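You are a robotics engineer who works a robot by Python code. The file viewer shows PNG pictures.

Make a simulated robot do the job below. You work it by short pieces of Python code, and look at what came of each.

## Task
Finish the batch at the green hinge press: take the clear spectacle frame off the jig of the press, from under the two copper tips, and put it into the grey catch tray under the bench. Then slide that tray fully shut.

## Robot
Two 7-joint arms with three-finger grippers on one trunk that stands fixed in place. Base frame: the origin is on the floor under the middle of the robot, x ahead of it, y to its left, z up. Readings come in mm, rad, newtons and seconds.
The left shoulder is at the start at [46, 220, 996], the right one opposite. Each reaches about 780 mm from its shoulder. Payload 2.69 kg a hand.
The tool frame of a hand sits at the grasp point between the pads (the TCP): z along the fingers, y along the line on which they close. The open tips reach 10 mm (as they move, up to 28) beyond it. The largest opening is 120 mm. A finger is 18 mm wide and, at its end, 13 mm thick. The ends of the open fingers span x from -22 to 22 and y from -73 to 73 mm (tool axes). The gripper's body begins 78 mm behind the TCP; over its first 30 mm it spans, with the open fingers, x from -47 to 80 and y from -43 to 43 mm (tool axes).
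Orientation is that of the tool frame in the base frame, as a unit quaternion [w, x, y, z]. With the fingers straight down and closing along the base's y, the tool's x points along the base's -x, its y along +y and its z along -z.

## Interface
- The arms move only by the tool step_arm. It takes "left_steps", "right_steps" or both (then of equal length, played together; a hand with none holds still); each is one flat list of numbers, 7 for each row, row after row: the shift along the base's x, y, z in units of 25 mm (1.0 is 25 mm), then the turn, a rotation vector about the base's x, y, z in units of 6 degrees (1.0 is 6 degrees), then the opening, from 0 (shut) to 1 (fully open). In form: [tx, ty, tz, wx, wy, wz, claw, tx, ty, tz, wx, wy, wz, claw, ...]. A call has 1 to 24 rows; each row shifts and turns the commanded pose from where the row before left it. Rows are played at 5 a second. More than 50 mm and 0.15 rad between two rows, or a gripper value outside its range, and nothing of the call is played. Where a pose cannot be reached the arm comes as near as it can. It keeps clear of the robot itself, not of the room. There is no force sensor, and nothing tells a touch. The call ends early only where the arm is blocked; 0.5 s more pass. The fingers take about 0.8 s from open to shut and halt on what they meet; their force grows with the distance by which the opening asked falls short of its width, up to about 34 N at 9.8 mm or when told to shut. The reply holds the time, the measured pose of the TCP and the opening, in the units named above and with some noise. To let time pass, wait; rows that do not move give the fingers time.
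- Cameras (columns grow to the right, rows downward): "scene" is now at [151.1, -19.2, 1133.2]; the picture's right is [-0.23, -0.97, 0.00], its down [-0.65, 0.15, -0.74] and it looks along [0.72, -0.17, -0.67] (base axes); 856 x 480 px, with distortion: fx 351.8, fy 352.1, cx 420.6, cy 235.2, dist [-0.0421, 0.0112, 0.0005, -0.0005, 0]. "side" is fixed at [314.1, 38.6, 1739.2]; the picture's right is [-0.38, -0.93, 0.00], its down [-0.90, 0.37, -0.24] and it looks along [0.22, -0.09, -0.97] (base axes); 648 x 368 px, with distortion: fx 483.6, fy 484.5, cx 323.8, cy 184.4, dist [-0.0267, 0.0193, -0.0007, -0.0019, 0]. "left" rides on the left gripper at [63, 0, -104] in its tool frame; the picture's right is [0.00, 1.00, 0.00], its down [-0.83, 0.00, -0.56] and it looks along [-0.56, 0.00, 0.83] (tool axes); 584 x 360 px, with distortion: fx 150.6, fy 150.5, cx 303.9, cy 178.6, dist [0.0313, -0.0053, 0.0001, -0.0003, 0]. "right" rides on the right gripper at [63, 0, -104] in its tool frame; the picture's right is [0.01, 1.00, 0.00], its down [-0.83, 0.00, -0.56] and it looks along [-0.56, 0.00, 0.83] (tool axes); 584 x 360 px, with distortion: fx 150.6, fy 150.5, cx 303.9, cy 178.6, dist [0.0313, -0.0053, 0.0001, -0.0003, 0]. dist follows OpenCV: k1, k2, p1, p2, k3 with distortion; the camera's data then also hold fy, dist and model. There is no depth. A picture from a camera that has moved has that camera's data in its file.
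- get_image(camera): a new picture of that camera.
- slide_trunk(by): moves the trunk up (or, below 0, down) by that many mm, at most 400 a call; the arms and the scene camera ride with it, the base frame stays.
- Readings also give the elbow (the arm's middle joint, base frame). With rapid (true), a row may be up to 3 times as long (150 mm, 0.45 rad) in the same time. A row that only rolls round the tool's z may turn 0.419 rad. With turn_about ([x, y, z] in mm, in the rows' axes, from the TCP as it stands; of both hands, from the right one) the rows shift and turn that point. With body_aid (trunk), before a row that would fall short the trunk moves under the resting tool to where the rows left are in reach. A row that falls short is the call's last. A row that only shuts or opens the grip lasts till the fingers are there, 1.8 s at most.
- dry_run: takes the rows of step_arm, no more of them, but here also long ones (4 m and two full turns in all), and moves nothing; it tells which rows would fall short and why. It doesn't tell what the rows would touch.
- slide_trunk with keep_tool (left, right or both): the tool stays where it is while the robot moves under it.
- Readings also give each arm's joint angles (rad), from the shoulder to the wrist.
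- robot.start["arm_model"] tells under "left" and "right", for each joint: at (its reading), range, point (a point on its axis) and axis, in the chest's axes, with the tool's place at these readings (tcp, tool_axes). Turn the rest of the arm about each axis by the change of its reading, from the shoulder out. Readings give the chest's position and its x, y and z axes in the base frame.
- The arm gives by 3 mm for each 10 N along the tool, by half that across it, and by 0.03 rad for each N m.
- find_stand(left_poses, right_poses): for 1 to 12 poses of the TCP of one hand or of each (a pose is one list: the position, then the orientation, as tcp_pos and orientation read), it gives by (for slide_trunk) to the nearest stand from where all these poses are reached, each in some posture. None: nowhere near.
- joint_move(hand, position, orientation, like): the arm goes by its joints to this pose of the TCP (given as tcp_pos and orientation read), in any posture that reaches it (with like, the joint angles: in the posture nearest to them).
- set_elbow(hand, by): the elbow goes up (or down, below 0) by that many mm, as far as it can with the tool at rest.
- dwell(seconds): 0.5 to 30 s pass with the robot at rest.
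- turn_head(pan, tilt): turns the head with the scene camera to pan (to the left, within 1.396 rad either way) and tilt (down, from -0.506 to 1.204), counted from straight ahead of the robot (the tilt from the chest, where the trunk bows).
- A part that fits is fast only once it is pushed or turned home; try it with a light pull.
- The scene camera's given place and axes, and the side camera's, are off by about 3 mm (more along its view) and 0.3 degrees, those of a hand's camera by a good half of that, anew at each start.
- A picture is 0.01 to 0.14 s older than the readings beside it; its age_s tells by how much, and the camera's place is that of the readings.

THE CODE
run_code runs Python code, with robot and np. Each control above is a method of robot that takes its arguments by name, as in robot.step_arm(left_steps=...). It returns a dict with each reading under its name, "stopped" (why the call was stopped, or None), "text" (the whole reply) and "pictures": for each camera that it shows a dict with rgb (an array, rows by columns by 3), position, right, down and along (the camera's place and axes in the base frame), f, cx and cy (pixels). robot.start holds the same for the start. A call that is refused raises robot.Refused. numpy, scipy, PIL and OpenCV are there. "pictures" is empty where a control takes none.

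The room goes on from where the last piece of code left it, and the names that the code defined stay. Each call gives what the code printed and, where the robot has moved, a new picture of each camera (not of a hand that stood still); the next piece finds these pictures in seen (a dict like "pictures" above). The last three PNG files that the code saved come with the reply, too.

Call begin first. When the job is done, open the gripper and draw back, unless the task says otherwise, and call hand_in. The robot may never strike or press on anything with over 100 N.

Request:
begin()

```text
The code runs in /workdir/runs/start0.
clock: 0.0
left_tcp_pos: [323.2, 115.6, 1127.1]
left_orientation: [-0.001, 0.0, 1.0, 0.0]
left_gripper_width: 120.2
left_joint angles: [2.96, 0.452, 1.457, 1.431, -0.71, -1.977, 1.117]
left_elbow: [201.0, 323.2, 1220.1]
right_tcp_pos: [370.0, -169.0, 1074.6]
right_orientation: [0.0, 0.0, 1.0, 0.0]
right_gripper_width: 119.8
right_joint angles: [2.96, 0.576, 1.223, 1.527, -0.784, -1.836, 0.915]
right_elbow: [201.0, -356.0, 1203.3]
trunk travel left (down, up): [-365.0, 73.0]
chest position: [27.0, 0.2, 1004.0]
chest axes: [[0.9157, -0.0002, -0.4019], [0.0002, 1.0, 0.0], [0.4019, -0.0001, 0.9157]]
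head pan, tilt: [-0.232, 0.733]
at 0 s; pictures: scene, right, left, side
```

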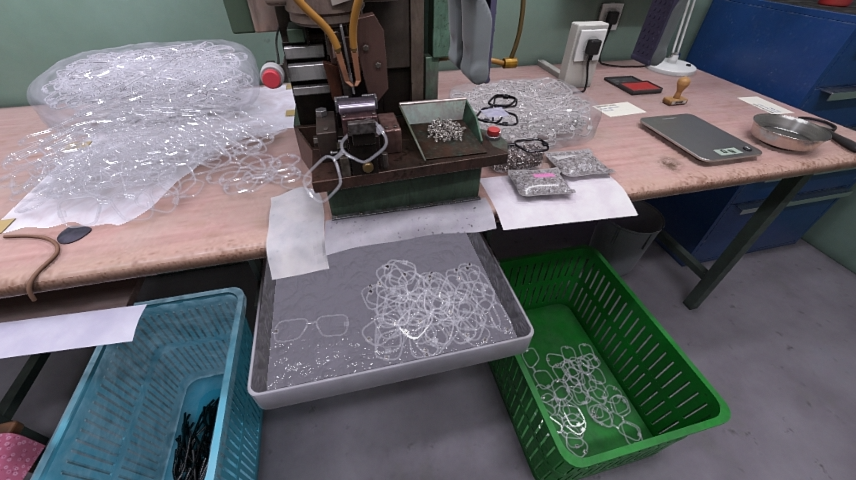

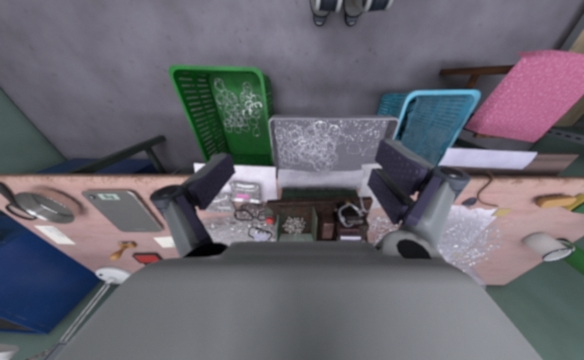

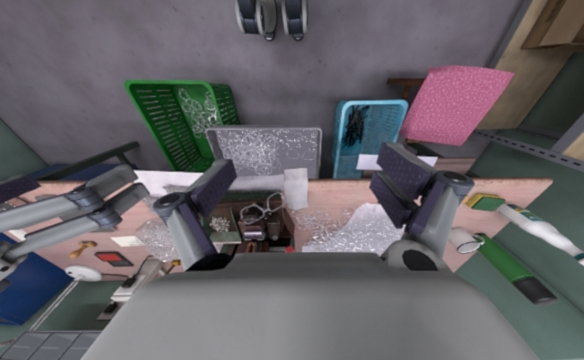

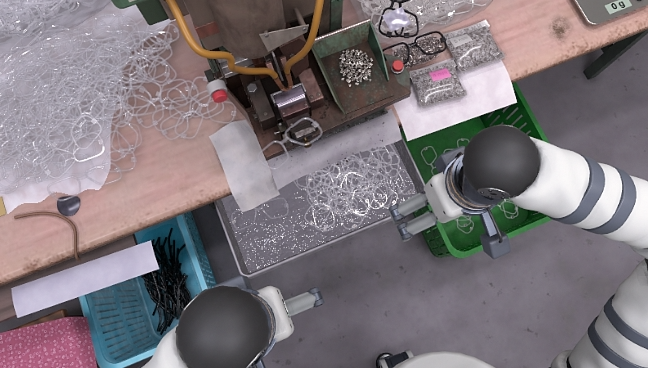

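```python
import cv2, numpy as np
from PIL import Image
s=robot.start
print(s.keys())
P=s['pictures']
for k,v in P.items():
    print(k,{a:b for a,b in v.items() if a!='rgb'})
print(s['arm_model'])
def crop(img,x0,y0,x1,y1,k,name):
    a=img[y0:y1,x0:x1]
    a=cv2.resize(a,None,fx=k,fy=k,interpolation=cv2.INTER_CUBIC)
    Image.fromarray(a).save(name)
crop(P['scene']['rgb'],270,50,450,230,6,'a.png')
crop(P['side']['rgb'],220,50,370,190,7,'b.png')
crop(P['left']['rgb'],200,160,330,260,8,'c.png')
```

```text
dict_keys(['stopped', 'text', 'clock', 'left_tcp_pos', 'left_orientation', 'left_gripper_width', 'left_joint angles', 'left_elbow', 'right_tcp_pos', 'right_orientation', 'right_gripper_width', 'right_joint angles', 'right_elbow', 'trunk travel left (down, up)', 'chest position', 'chest axes', 'head pan, tilt', 'pictures', 'arm_model'])
scene {'position': array([ 151.1,  -19.2, 1133.2]), 'right': array([-0.2297, -0.9733,  0.    ]), 'down': array([-0.6512,  0.1537, -0.7432]), 'along': array([ 0.7233, -0.1707, -0.6691]), 'f': 351.8, 'cx': 420.6, 'cy': 235.2, 'fy': 352.1, 'dist': array([-0.0421,  0.0112,  0.0005, -0.0005,  0.    ]), 'model': 'radial', 'age_s': 0.049}
right {'position': array([ 308.1, -169.6, 1178.4]), 'right': array([-0.0024,  1.    ,  0.0024]), 'down': array([8.313e-01, 6.000e-04, 5.559e-01]), 'along': array([ 0.5559,  0.0033, -0.8313]), 'f': 150.6, 'cx': 303.9, 'cy': 178.6, 'fy': 150.5, 'dist': array([ 0.0313, -0.0053,  0.0001, -0.0003,  0.    ]), 'model': 'radial', 'age_s': 0.037}
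left {'position': array([ 260.7,  117. , 1232.2]), 'right': array([ 0.0031,  1.    , -0.0018]), 'down': array([ 0.831 , -0.0016,  0.5564]), 'along': array([ 0.5563, -0.0032, -0.831 ]), 'f': 150.6, 'cx': 303.9, 'cy': 178.6, 'fy': 150.5, 'dist': array([ 0.0313, -0.0053,  0.0001, -0.0003,  0.    ]), 'model': 'radial', 'age_s': 0.035}
side {'position': array([ 314.1,   38.6, 1739.2]), 'right': array([-0.3799, -0.925 ,  0.    ]), 'down': array([-0.8984,  0.3689, -0.2384]), 'along': array([ 0.2205, -0.0905, -0.9712]), 'f': 483.6, 'cx': 323.8, 'cy': 184.4, 'fy': 484.5, 'dist': array([-0.0267,  0.0193, -0.0007, -0.0019,  0.    ]), 'model': 'radial', 'age_s': 0.056}
{'left': {'at': [2.96008, 0.45152, 1.45805, 1.43152, -0.70948, -1.97781, 1.11666], 'range': [[-1.15192, 2.96706], [-0.40143, 2.56563], [-2.56563, 2.56563], [0.03491, 2.51327], [-2.86234, 2.86234], [-2.00713, 2.00713], [-3.00197, 3.00197]], 'point': [[20.0, 154.2, 0.0], [20.0, 220.2, 0.0], [34.2, 258.3, 77.3], [72.7, 322.0, 269.2], [94.5, 266.8, 337.6], [132.9, 116.0, 433.5], [155.0, 116.0, 383.2]], 'axis': [[0.0, -1.0, 0.0], [-0.9836, 0.0, 0.1806], [-0.1625, -0.4364, -0.885], [0.9684, 0.1013, -0.2278], [-0.2097, 0.8248, -0.525], [-0.8225, -0.4392, -0.3615], [-0.4025, 0.0004, 0.9154]], 'slides': [False, False, False, False, False, False, False], 'tcp': [221.6, 115.9, 231.8], 'tool_axes': [[-0.9154, -0.0006, -0.4025], [-0.0004, 1.0, -0.0006], [0.4025, -0.0004, -0.9154]]}, 'right': {'at': [2.96008, 0.57578, 1.2233, 1.52664, -0.78383, -1.83678, 0.91438], 'range': [[-1.15192, 2.96706], [-0.40143, 2.56563], [-2.56563, 2.56563], [0.03491, 2.51327], [-2.86234, 2.86234], [-2.00713, 2.00713], [-3.00197, 3.00197]], 'point': [[20.0, -154.2, 0.0], [20.0, -220.2, 0.0], [33.2, -267.8, 72.1], [76.2, -356.4, 252.8], [117.3, -307.1, 316.6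], [196.5, -167.5, 404.0], [218.7, -167.5, 353.7]], 'axis': [[0.0, -1.0, 0.0], [0.9836, 0.0, -0.1806], [0.1515, -0.5444, 0.825], [-0.8913, 0.2857, 0.3522], [0.4337, 0.7638, 0.478], [0.7248, -0.6109, 0.3186], [0.4025, 0.0001, -0.9154]], 'slides': [False, False, False, False, False, False, False], 'tcp': [285.3, -167.5, 202.3], 'tool_axes': [[-0.9154, 0.0008, -0.4025], [0.0007, 1.0, 0.0004], [0.4025, 0.0001, -0.9154]]}}
at 0 s; pictures: a.png, b.png, c.png
```

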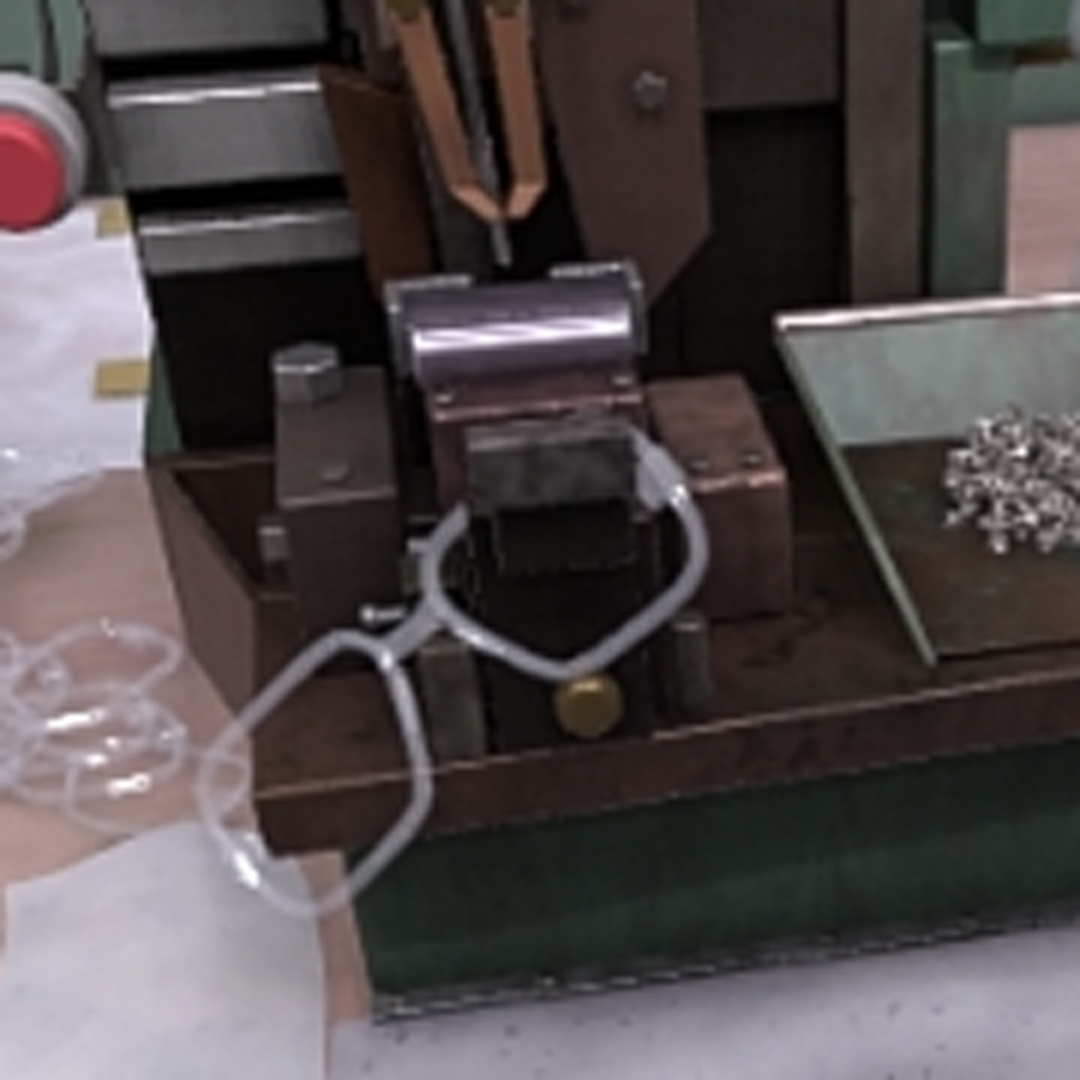

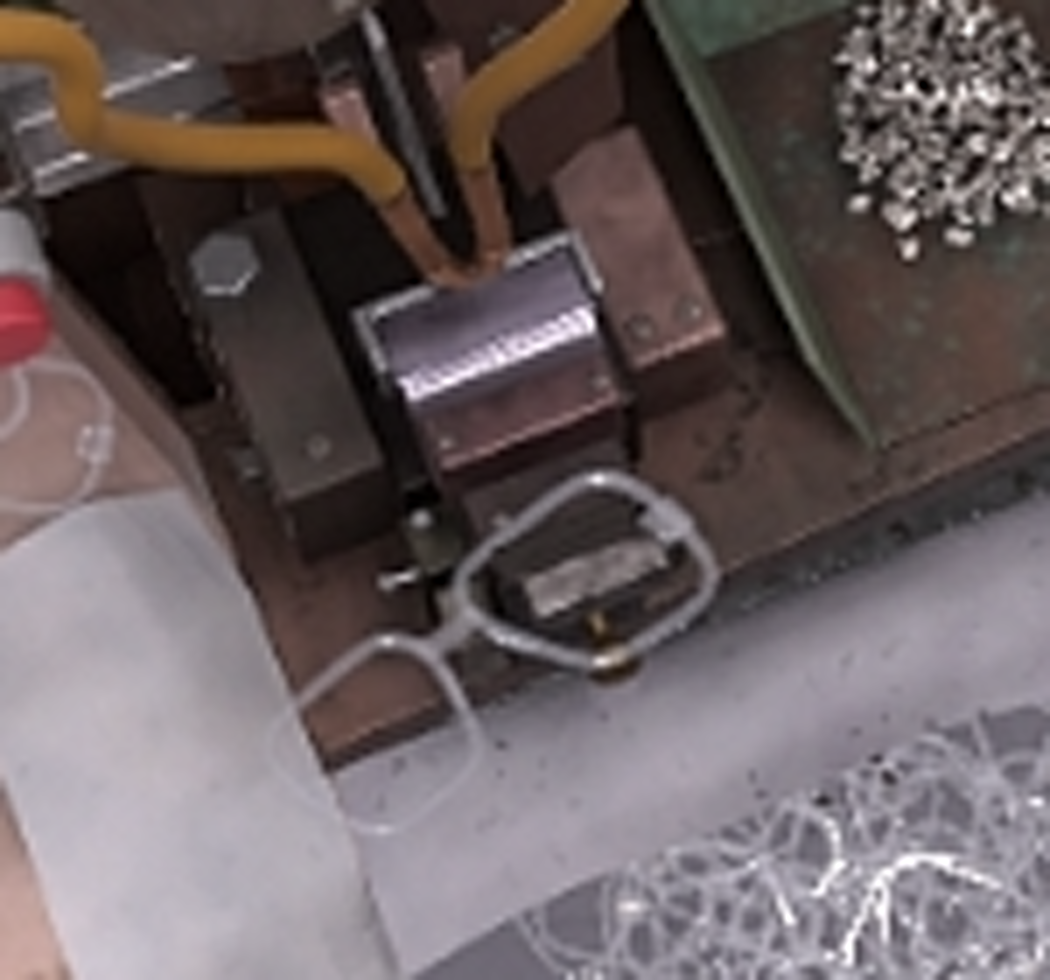

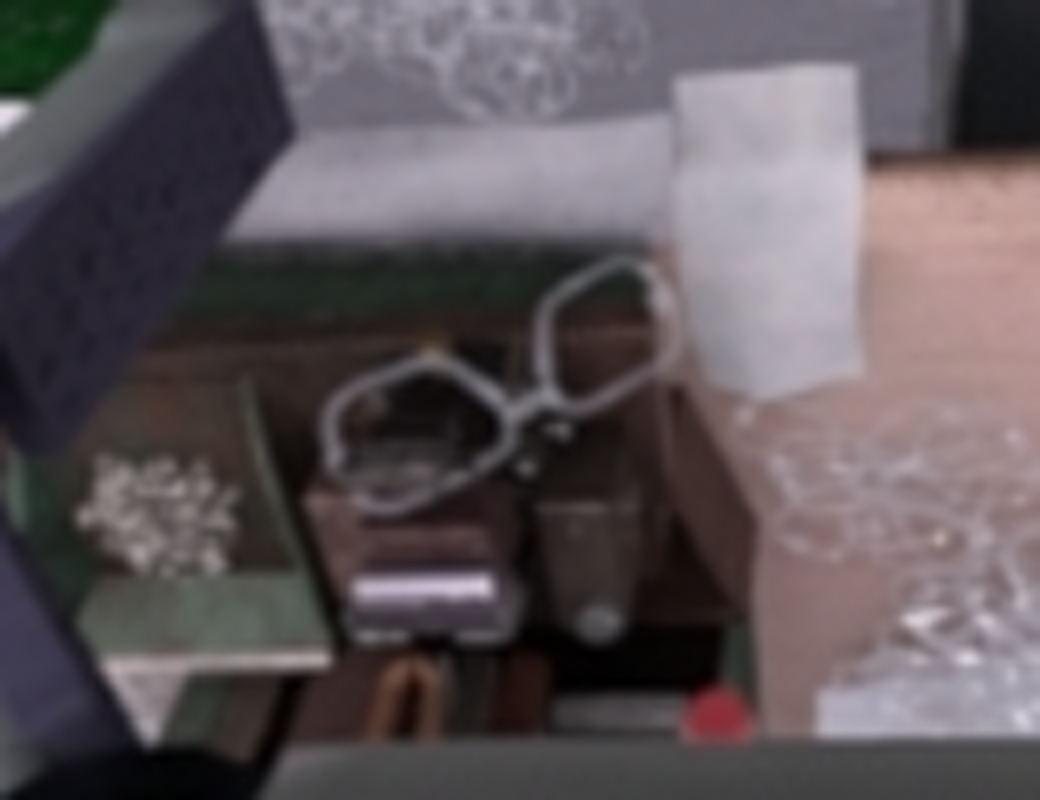

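```python
from scipy.spatial.transform import Rotation as Rot
def K(c): return np.array([[c['f'],0,c['cx']],[0,c.get('fy',c['f']),c['cy']],[0,0,1.]])
def Rm(c):
    R=np.array([c['right'],c['down'],c['along']],float)
    u,s_,vt=np.linalg.svd(R); return u@vt
def ray(c,u,v):
    p=cv2.undistortPointsIter(np.array([[[u,v]]],float),K(c),np.array(c['dist'],float),None,None,(cv2.TERM_CRITERIA_COUNT|cv2.TERM_CRITERIA_EPS,50,1e-9))[0,0]
    d=Rm(c).T@np.array([p[0],p[1],1.]); return np.array(c['position'],float),d/np.linalg.norm(d)
def proj(c,X):
    X=np.atleast_2d(np.array(X,float))
    q=(X-np.array(c['position']))@Rm(c).T
    p,_=cv2.projectPoints(q,np.zeros(3),np.zeros(3),K(c),np.array(c['dist'],float))
    return p[:,0]
def tri(obs):
    A=np.zeros((3,3));b=np.zeros(3)
    rs=[ray(*o) for o in obs]
    for o,d in rs:
        M=np.eye(3)-np.outer(d,d);A+=M;b+=M@o
    X=np.linalg.solve(A,b)
    return X.round(1),[round(float(np.linalg.norm(np.cross(X-o,d))),1) for o,d in rs]
def onz(c,u,v,z):
    o,d=ray(c,u,v); return (o+d*(z-o[2])/d[2]).round(1)
def cc(x,y,x0,y0,k): return (x0+(x+.5)/k-.5,y0+(y+.5)/k-.5)
sc,sd,lf,rt=P['scene'],P['side'],P['left'],P['right']
A=lambda x,y:(sc,*cc(x,y,270,50,6))
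B=lambda x,y:(sd,*cc(x,y,220,50,7))
C=lambda x,y:(lf,*cc(x,y,200,160,8))
pts={'bridge':[A(410,632),B(450,632),C(530,405)],
'rimL tip':[A(315,912),B(380,830),C(630,262)],
'rimR near':[A(560,675),B(603,665),C(432,360)],
'rimR hinge':[A(660,480),B(665,520),C(335,465)],
'rimL hinge':[A(228,782),C(660,295)],
'rimL far':[A(340,637),B(385,640),C(572,412)],
'brass':[A(588,705),B(615,668)],
'tips':[A(503,215),B(470,280)],
'hexbolt':[A(305,360),B(225,262),C(598,622)],
'red':[(sc,271,77),(sd,219,95),C(718,718)],
'base corner':[A(255,800),B(325,755)],
'post TL':[A(470,430),B(525,585)],
'post TR':[A(630,420),B(655,540)],
'trayFL':[(sc,254,396),(sd,243,275),(lf,320,128),(rt,396,118)],
'trayFR':[(sc,532,337),(lf,207,129),(rt,270,118)],
}
for k,v in pts.items(): print(k,*tri(v))
crop(P['scene']['rgb'],220,200,560,430,3,'a.png')
crop(P['right']['rgb'],250,100,420,250,6,'b.png')
crop(P['side']['rgb'],190,120,440,290,4,'c.png')
```

```text
bridge [615.5  -6.5 883.9] [1.0, 1.8, 1.2]
rimL tip [589.2  28.2 825.6] [2.1, 3.4, 1.4]
rimR near [591.7 -40.6 882.1] [1.5, 1.5, 2.4]
rimR hinge [609.4 -68.4 919.4] [1.7, 3.5, 3.2]
rimL hinge [576.5  41.7 868.3] [5.5, 5.5]
rimL far [620.6  10.  882.4] [1.1, 2.1, 1.7]
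brass [593.9 -44.4 870.2] [1.6, 1.6]
tips [673.6 -41.4 958.4] [2.4, 2.4]
hexbolt [726.5  12.2 906.9] [1.5, 2.2, 1.1]
red [702.9  71.  968.2] [2.9, 2.6, 3.2]
base corner [608.6  37.1 846.7] [1.0, 1.0]
post TL [601.  -25.8 937.6] [1.9, 1.9]
post TR [599.9 -60.5 936.7] [2.0, 2.0]
trayFL [445.1 187.8 563.8] [4.2, 5.7, 3.0, 5.9]
trayFR [ 440.1 -294.3  577.9] [1.2, 4.6, 4.6]
at 0 s; pictures: a.png, b.png, c.png
```

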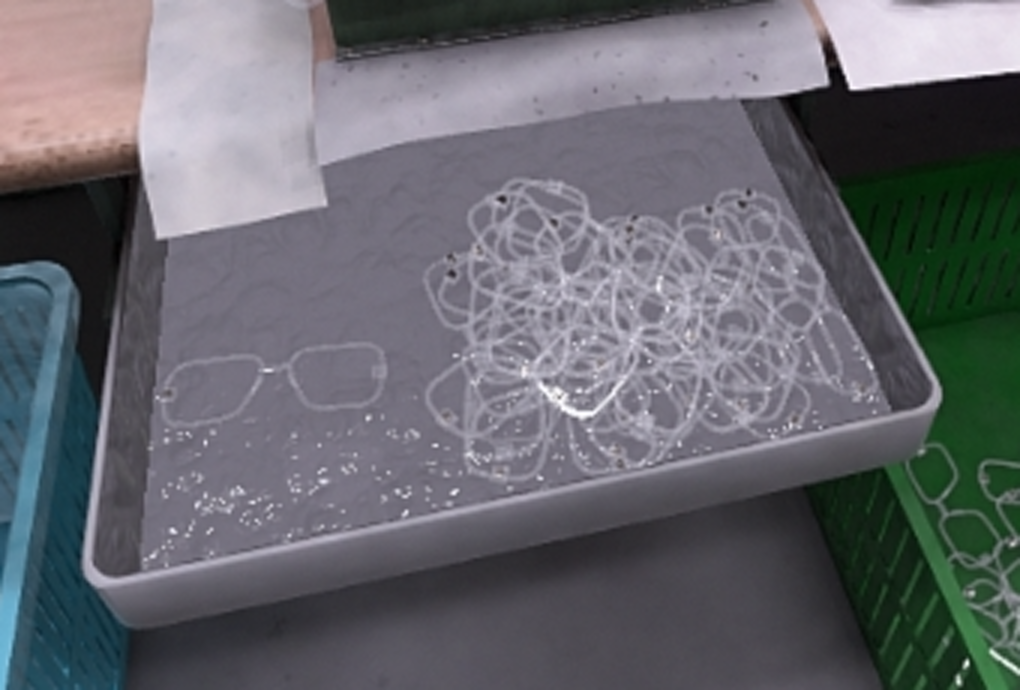

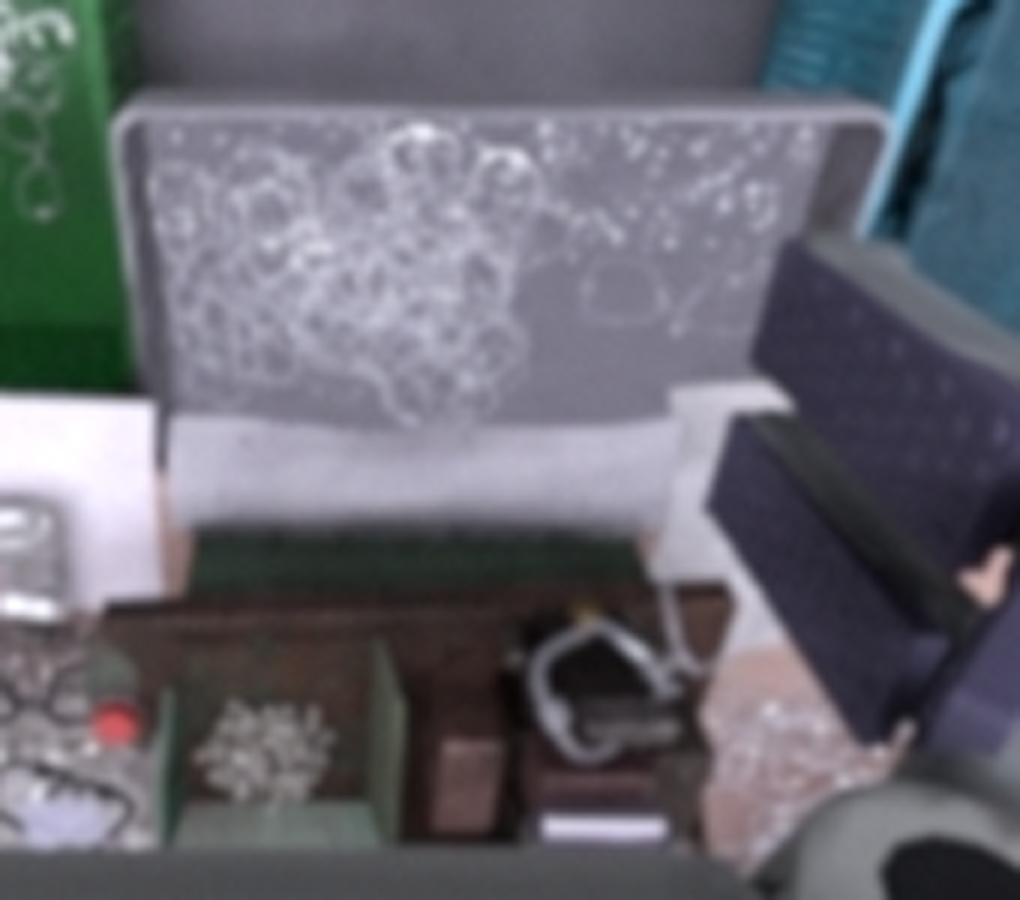

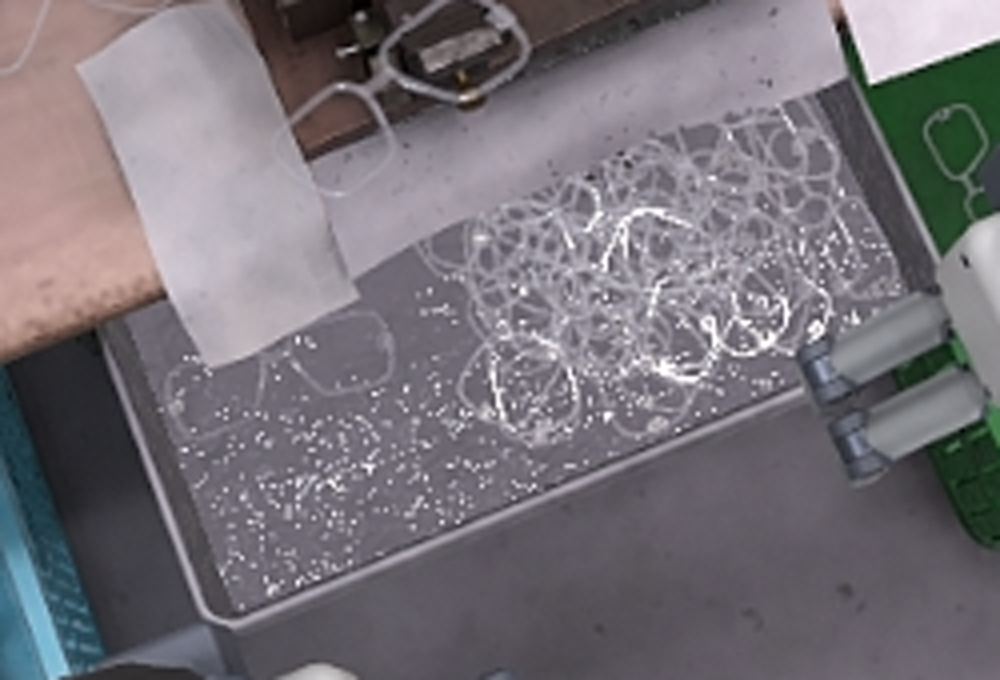

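```python
r=robot.turn_head(pan=-0.05,tilt=0.15)
print(r['text'])
im=robot.get_image(camera='scene')
print(im.keys())
hp=im['pictures']['scene']
crop(hp['rgb'],280,100,640,480,3,'a.png')
```

```text
clock: 1.4
left_tcp_pos: [323.2, 115.6, 1127.1]
left_orientation: [-0.001, 0.0, 1.0, 0.0]
left_gripper_width: 120.2
left_joint angles: [2.96, 0.452, 1.457, 1.431, -0.71, -1.977, 1.117]
left_elbow: [201.0, 323.2, 1220.1]
right_tcp_pos: [370.0, -169.0, 1074.6]
right_orientation: [0.0, -0.001, 1.0, 0.0]
right_gripper_width: 119.8
right_joint angles: [2.96, 0.576, 1.223, 1.527, -0.784, -1.836, 0.915]
right_elbow: [201.0, -356.0, 1203.3]
trunk travel left (down, up): [-365.0, 73.0]
chest position: [27.0, 0.2, 1004.0]
chest axes: [[0.9157, 0.0, -0.4019], [0.0, 1.0, 0.0], [0.4019, 0.0, 0.9157]]
head pan, tilt: [-0.051, 0.15]
dict_keys(['stopped', 'text', 'taken', 'pictures'])
at 1 s; pictures: scene, side, a.png
```

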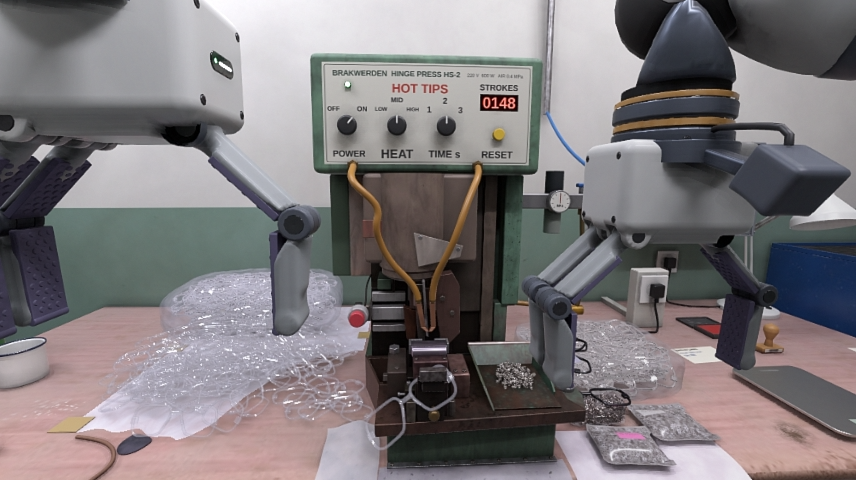

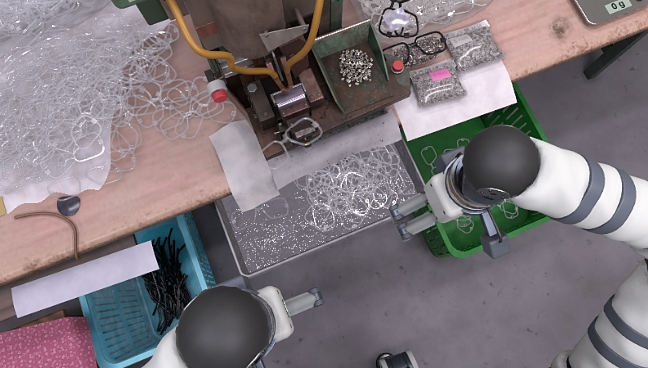

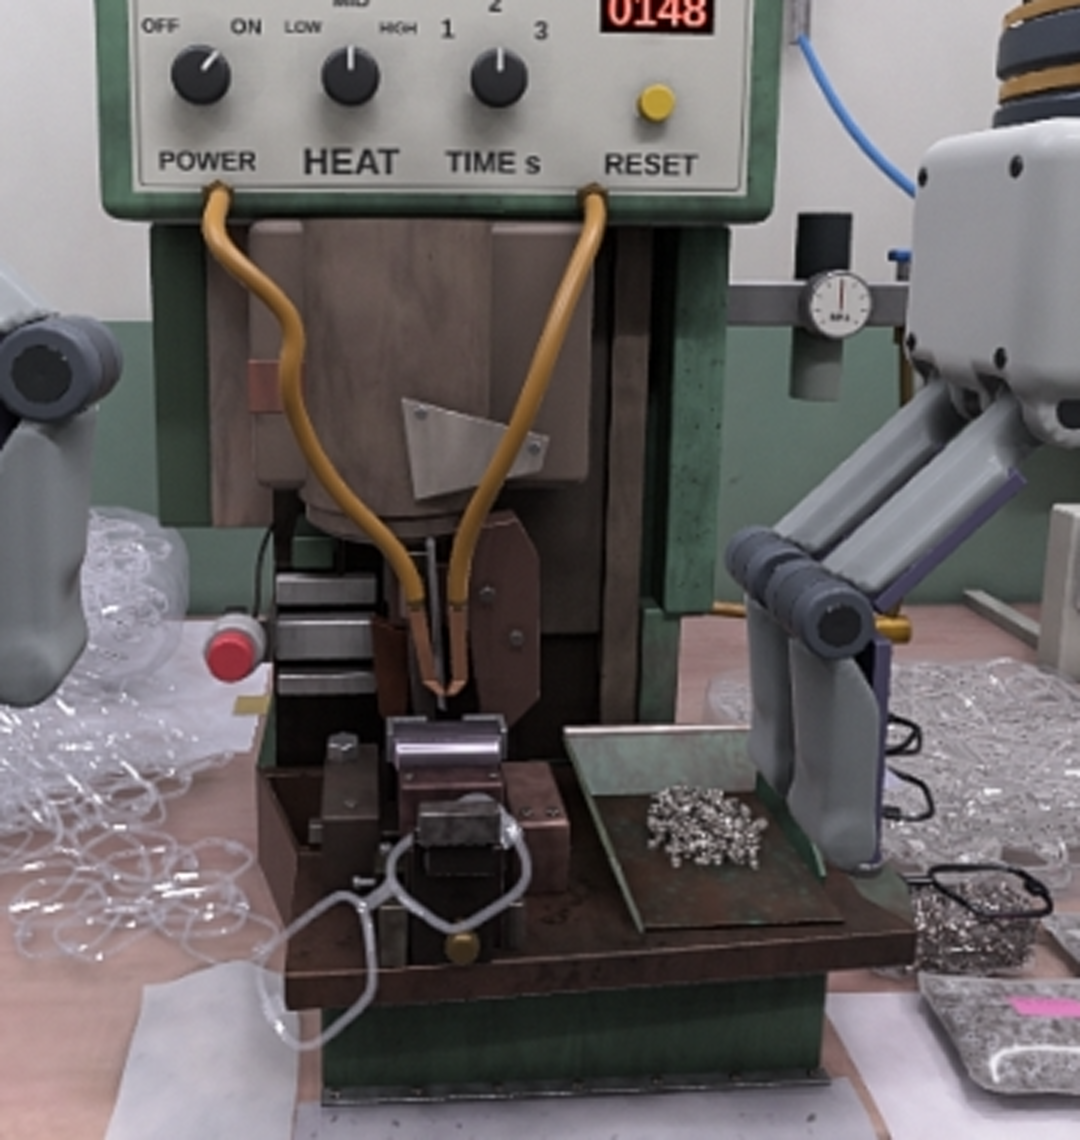

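```python
print({a:b for a,b in hp.items() if a!='rgb'})
print('hose L',tri([(hp,368,221),(sd,233,65)]))
print('box corner',tri([(hp,314,172),(sd,148,24)]))
state=dict(robot.start)
def q2R(q): return Rot.from_quat([q[1],q[2],q[3],q[0]])
def R2q(R):
    q=R.as_quat(); return [float(q[3]),float(q[0]),float(q[1]),float(q[2])]
def pose(h): return np.array(state[h+'_tcp_pos'],float),q2R(state[h+'_orientation'])
def mkR(z,x):
    z=np.array(z,float);z/=np.linalg.norm(z);x=np.array(x,float);x-=z*(x@z);x/=np.linalg.norm(x)
    return Rot.from_matrix(np.array([x,np.cross(z,x),z]).T)
grip={'left':1.0,'right':1.0}
def rows_to(p0,R0,p1,R1,g,step=25,ang=0.1):
    d=np.array(p1,float)-p0; w=(R1*R0.inv()).as_rotvec()
    n=max(1,int(np.ceil(max(np.linalg.norm(d)/step,np.linalg.norm(w)/ang))))
    return [list(map(float,list(d/n/25)+list(w/n/np.radians(6))+[g])) for i in range(n)]
def upd(r):
    global state
    state={**state,**{k:v for k,v in r.items() if k!='pictures'}}
def show(h):
    print(h,state[h+'_tcp_pos'],state[h+'_orientation'],'w',state[h+'_gripper_width'],'J',state[h+'_joint angles'],'elbow',state[h+'_elbow'],'stopped',state['stopped'])
def play(h,rows,**kw):
    for i in range(0,len(rows),24):
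        r=robot.step_arm(**{h+'_steps':[x for row in rows[i:i+24] for x in row]},**kw)
        upd(r)
        if r['stopped']: print('STOPPED',r['stopped']); break
    return r
def go(h,p,R=None,g=None,step=25,ang=0.1,**kw):
    p0,R0=pose(h)
    if R is None:R=R0
    if g is not None: grip[h]=g
    r=play(h,rows_to(p0,R0,p,R,grip[h],step,ang),**kw)
    show(h); return r
def dry(h,wps):
    p0,R0=pose(h);rows=[]
    for p,R in wps:
        rows+=rows_to(p0,R0,p,R,grip[h],1e4,3.0);p0,R0=np.array(p,float),R
    r=robot.dry_run(**{h+'_steps':[x for row in rows for x in row]})
    print(r['text'])
upd(r)
Rd=mkR([0,0,-1],[-1,0,0])
dry('left',[([480,30,990],Rd)])
# view from left side: camera looks toward -y
Rs=mkR([0,-0.4,-0.9],[0,1,0])
dry('left',[([480,150,1000],Rd),([560,130,950],Rs)])
Rf=mkR([0.7,-0.5,-0.4],[0,0,1])
dry('left',[([480,100,960],Rf)])
Rf2=mkR([0.6,-0.7,-0.3],[-1,0,0])
dry('left',[([500,100,930],Rf2)])
```

```text
{'position': array([ 162.3,   -4.6, 1186.1]), 'right': array([-0.05  , -0.9988,  0.    ]), 'down': array([-0.1494,  0.0075, -0.9888]), 'along': array([ 0.9875, -0.0494, -0.1496]), 'f': 351.8, 'cx': 420.6, 'cy': 235.2, 'fy': 352.1, 'dist': array([-0.0421,  0.0112,  0.0005, -0.0005,  0.    ]), 'model': 'radial', 'age_s': 0.035}
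hose L (array([ 654.7,   38.9, 1132.6]), [5.5, 5.5])
box corner (array([ 708. ,  121.2, 1201.7]), [8.2, 8.2])
every row is in reach
every row is in reach
left hand would fall short: row 1 (row 1: joint 1, 7 at its end (1 is at the shoulder); short by 41.0 mm and 0.471 rad; another posture of the arm reaches the last pose; with body_aid the robot looks for a place from which the rows are in reach)
every row is in reach
at 1 s; pictures: scene, side
```

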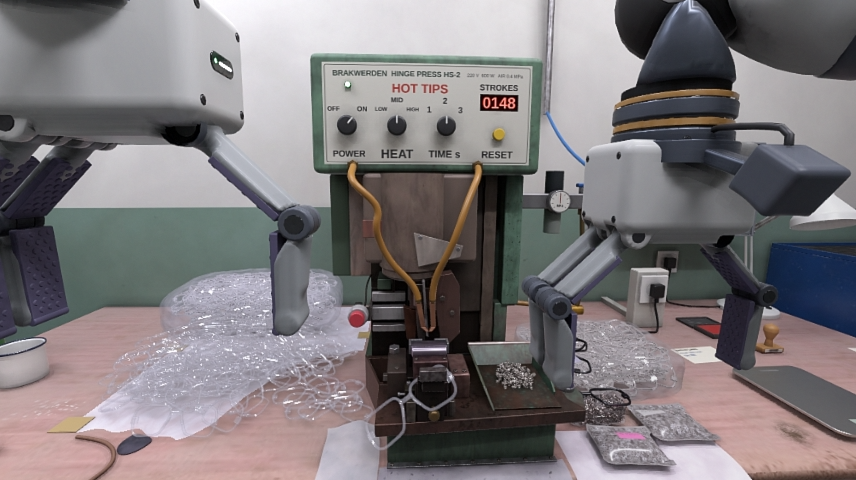

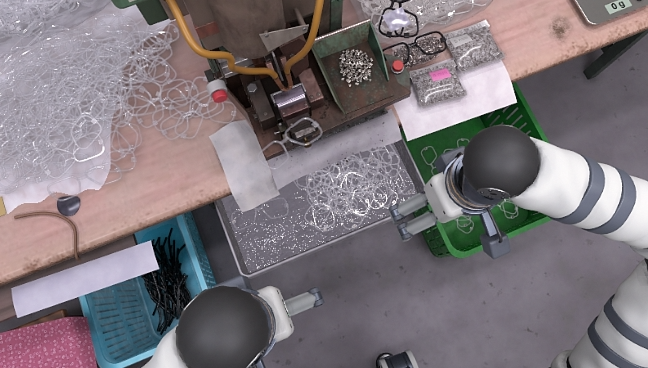

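```python
upd(robot.turn_head(pan=-0.05,tilt=0.6))
go('left',[430,100,1020],Rd)
Rv=mkR([0.45,-0.15,-0.88],[-1,0.3,0])
go('left',[540,40,950],Rv)
V={}
def snap(name,cam):
    V[name]=robot.get_image(camera=cam)['pictures'][cam]; return V[name]
def cropat(c,X,half,k,name):
    u,v=proj(c,X)[0]; H,W=c['rgb'].shape[:2]
    x0=int(np.clip(u-half,0,W-2*half));y0=int(np.clip(v-half,0,H-2*half))
    crop(c['rgb'],x0,y0,x0+2*half,y0+2*half,k,name); print(name,x0,y0,k); return x0,y0,k
snap('l1','left')
cropat(V['l1'],[605,-15,890],80,6,'a.png')
```

```text
left [431.3, 100.6, 1018.5] [-0.002, 0.0, 1.0, 0.0] w 120.2 J [2.698, 0.375, 1.325, 1.36, -0.93, -1.749, 0.958] elbow [261.3, 301.1, 1175.9] stopped None
left [538.6, 39.7, 951.2] [0.243, 0.139, 0.959, -0.043] w 120.2 J [2.548, 0.36, 1.279, 1.518, -1.403, -1.18, 0.862] elbow [288.0, 297.5, 1140.0] stopped None
a.png 202 82 6
at 6 s; pictures: scene, left, side, a.png
```

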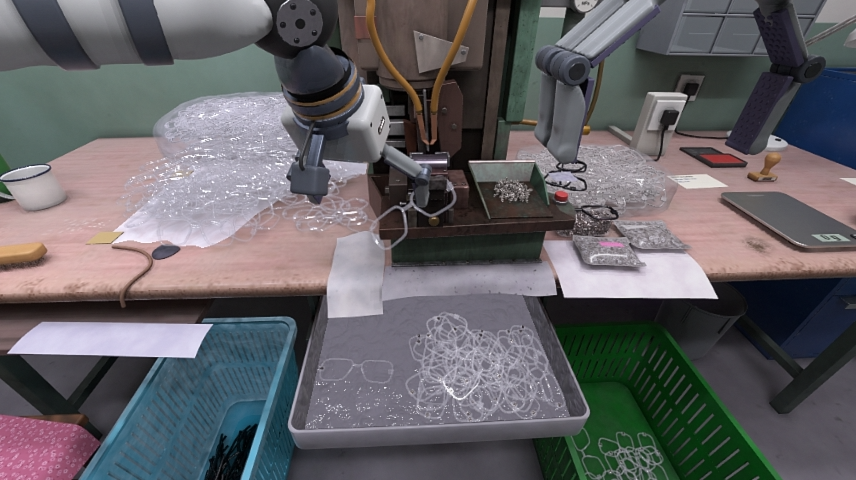

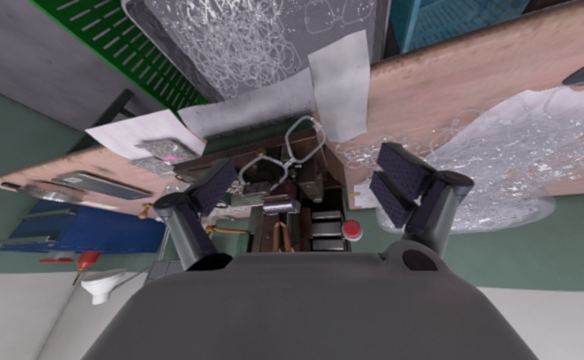

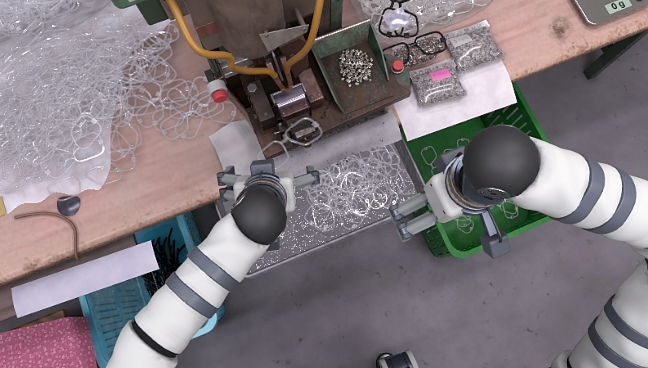

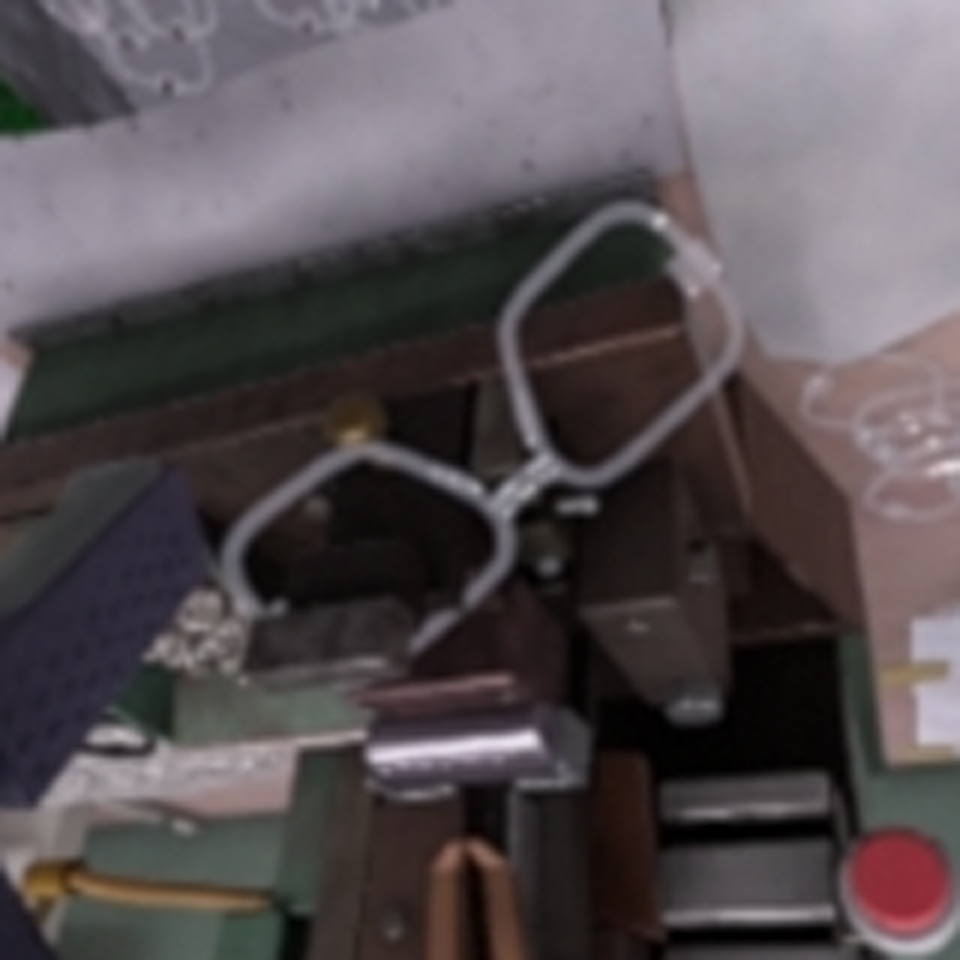

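```python
Rs=mkR([0.15,-0.55,-0.82],[-0.15,0.82,-0.55])
dry('left',[([540,80,950],Rs),([560,75,915],Rs)])
go('left',[540,80,950],Rs)
go('left',[560,75,915],Rs)
snap('l2','left'); snap('s2','scene'); snap('d2','side')
cropat(V['l2'],[605,-15,890],60,8,'a.png')
cropat(V['s2'],[605,-15,890],60,8,'b.png')
```

```text
every row is in reach
left [540.8, 80.5, 950.8] [0.243, 0.607, 0.736, -0.175] w 120.2 J [2.299, 0.579, 1.557, 1.288, -1.03, -1.274, -0.667] elbow [298.4, 358.4, 1067.2] stopped None
left [560.2, 74.3, 912.7] [0.244, 0.605, 0.738, -0.176] w 120.2 J [2.234, 0.538, 1.524, 1.222, -1.042, -1.216, -0.721] elbow [309.3, 345.6, 1047.9] stopped None
a.png 260 122 8
b.png 352 143 8
at 9 s; pictures: scene, left, side, a.png, b.png
```

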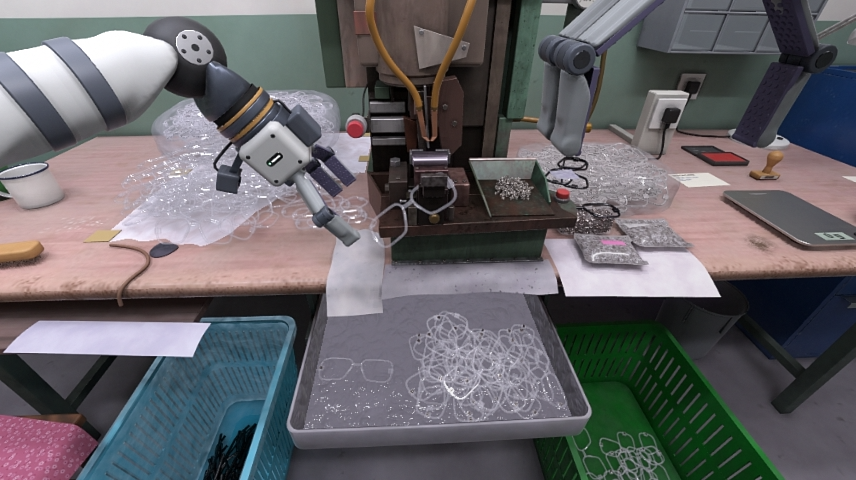

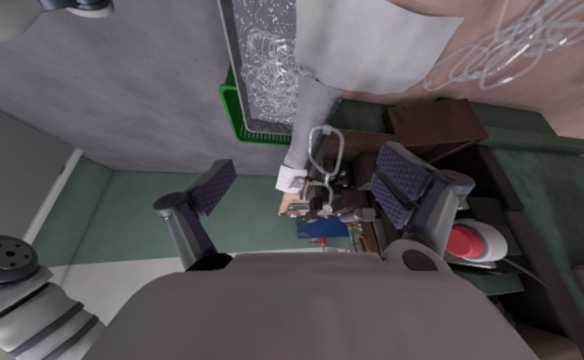

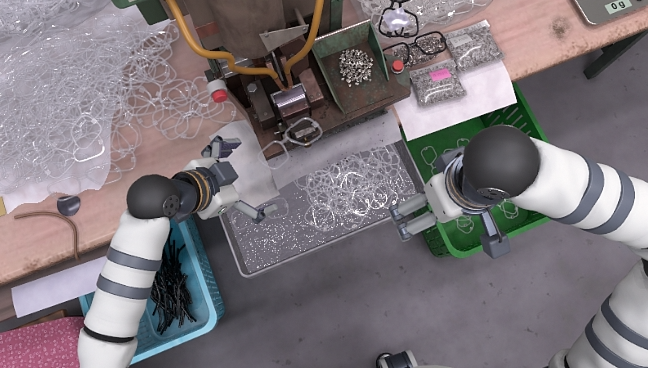

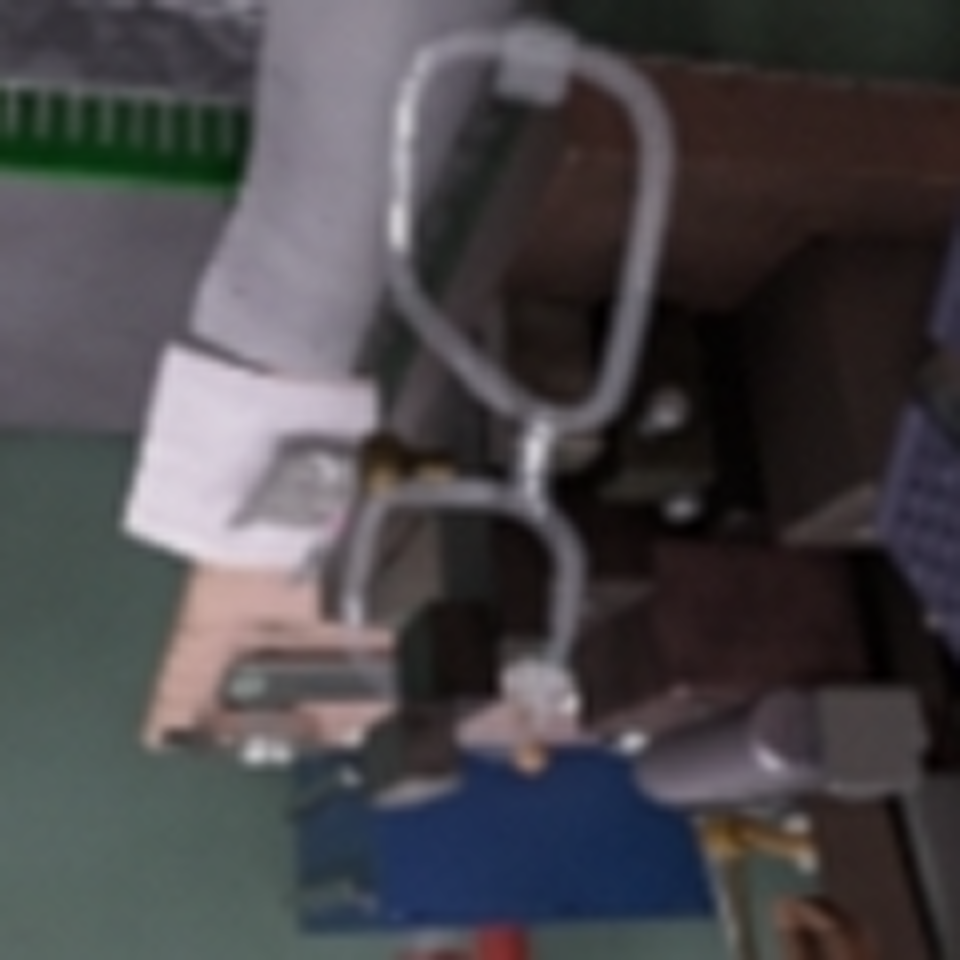

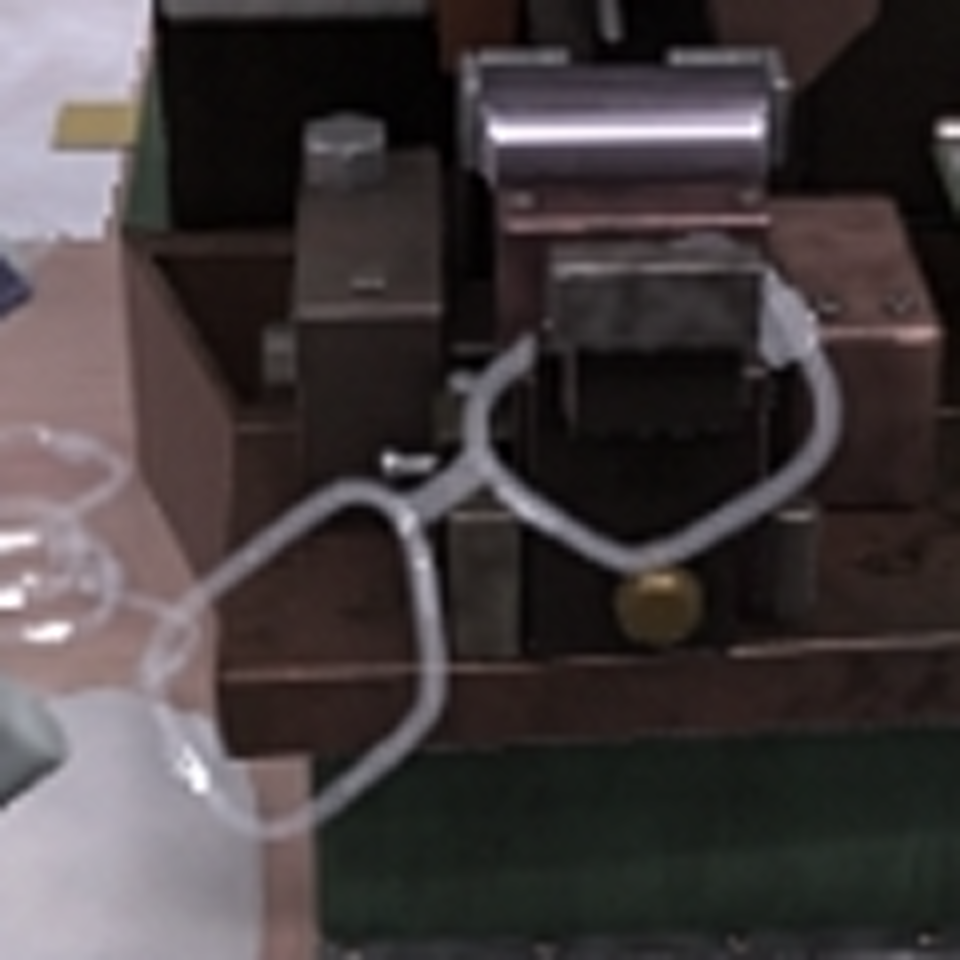

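```python
def crop(img,x0,y0,x1,y1,k,name,gam=0.6):
    a=img[y0:y1,x0:x1].astype(np.float32)/255
    a=np.clip(cv2.resize(a,None,fx=k,fy=k,interpolation=cv2.INTER_CUBIC),0,1)**gam
    Image.fromarray((a*255).astype(np.uint8)).save(name)
def snapavg(name,cam,n=5):
    L=[robot.get_image(camera=cam)['pictures'][cam] for i in range(n)]
    c=dict(L[-1]); c['rgb']=np.mean([l['rgb'].astype(float) for l in L],0)
    for k in ['position','right','down','along']: c[k]=np.mean([l[k] for l in L],0)
    V[name]=c; return c
snapavg('l2','left');snapavg('s2','scene');snapavg('d2','side')
print(V['l2']['position'])
Rs2=mkR([0.05,-0.45,-0.89],[-0.05,0.89,-0.45])
go('left',[560,45,925],Rs2)
snapavg('l3','left')
print(V['l3']['position'])
cropat(V['l2'],[605,-25,900],40,12,'a.png')
cropat(V['l3'],[605,-15,890],60,8,'b.png')
cropat(V['d2'],[605,-15,890],40,12,'c.png')
```

```text
[535.  185.  963.9]
left [559.8, 45.6, 926.2] [0.179, 0.666, 0.709, -0.147] w 120.2 J [2.288, 0.316, 1.497, 0.965, -1.025, -1.41, -0.846] elbow [319.7, 285.3, 1073.1] stopped None
[550.9 149.8 991.9]
a.png 278 151 12
b.png 274 113 8
c.png 250 101 12
at 10 s; pictures: scene, left, side, a.png, b.png, c.png
```

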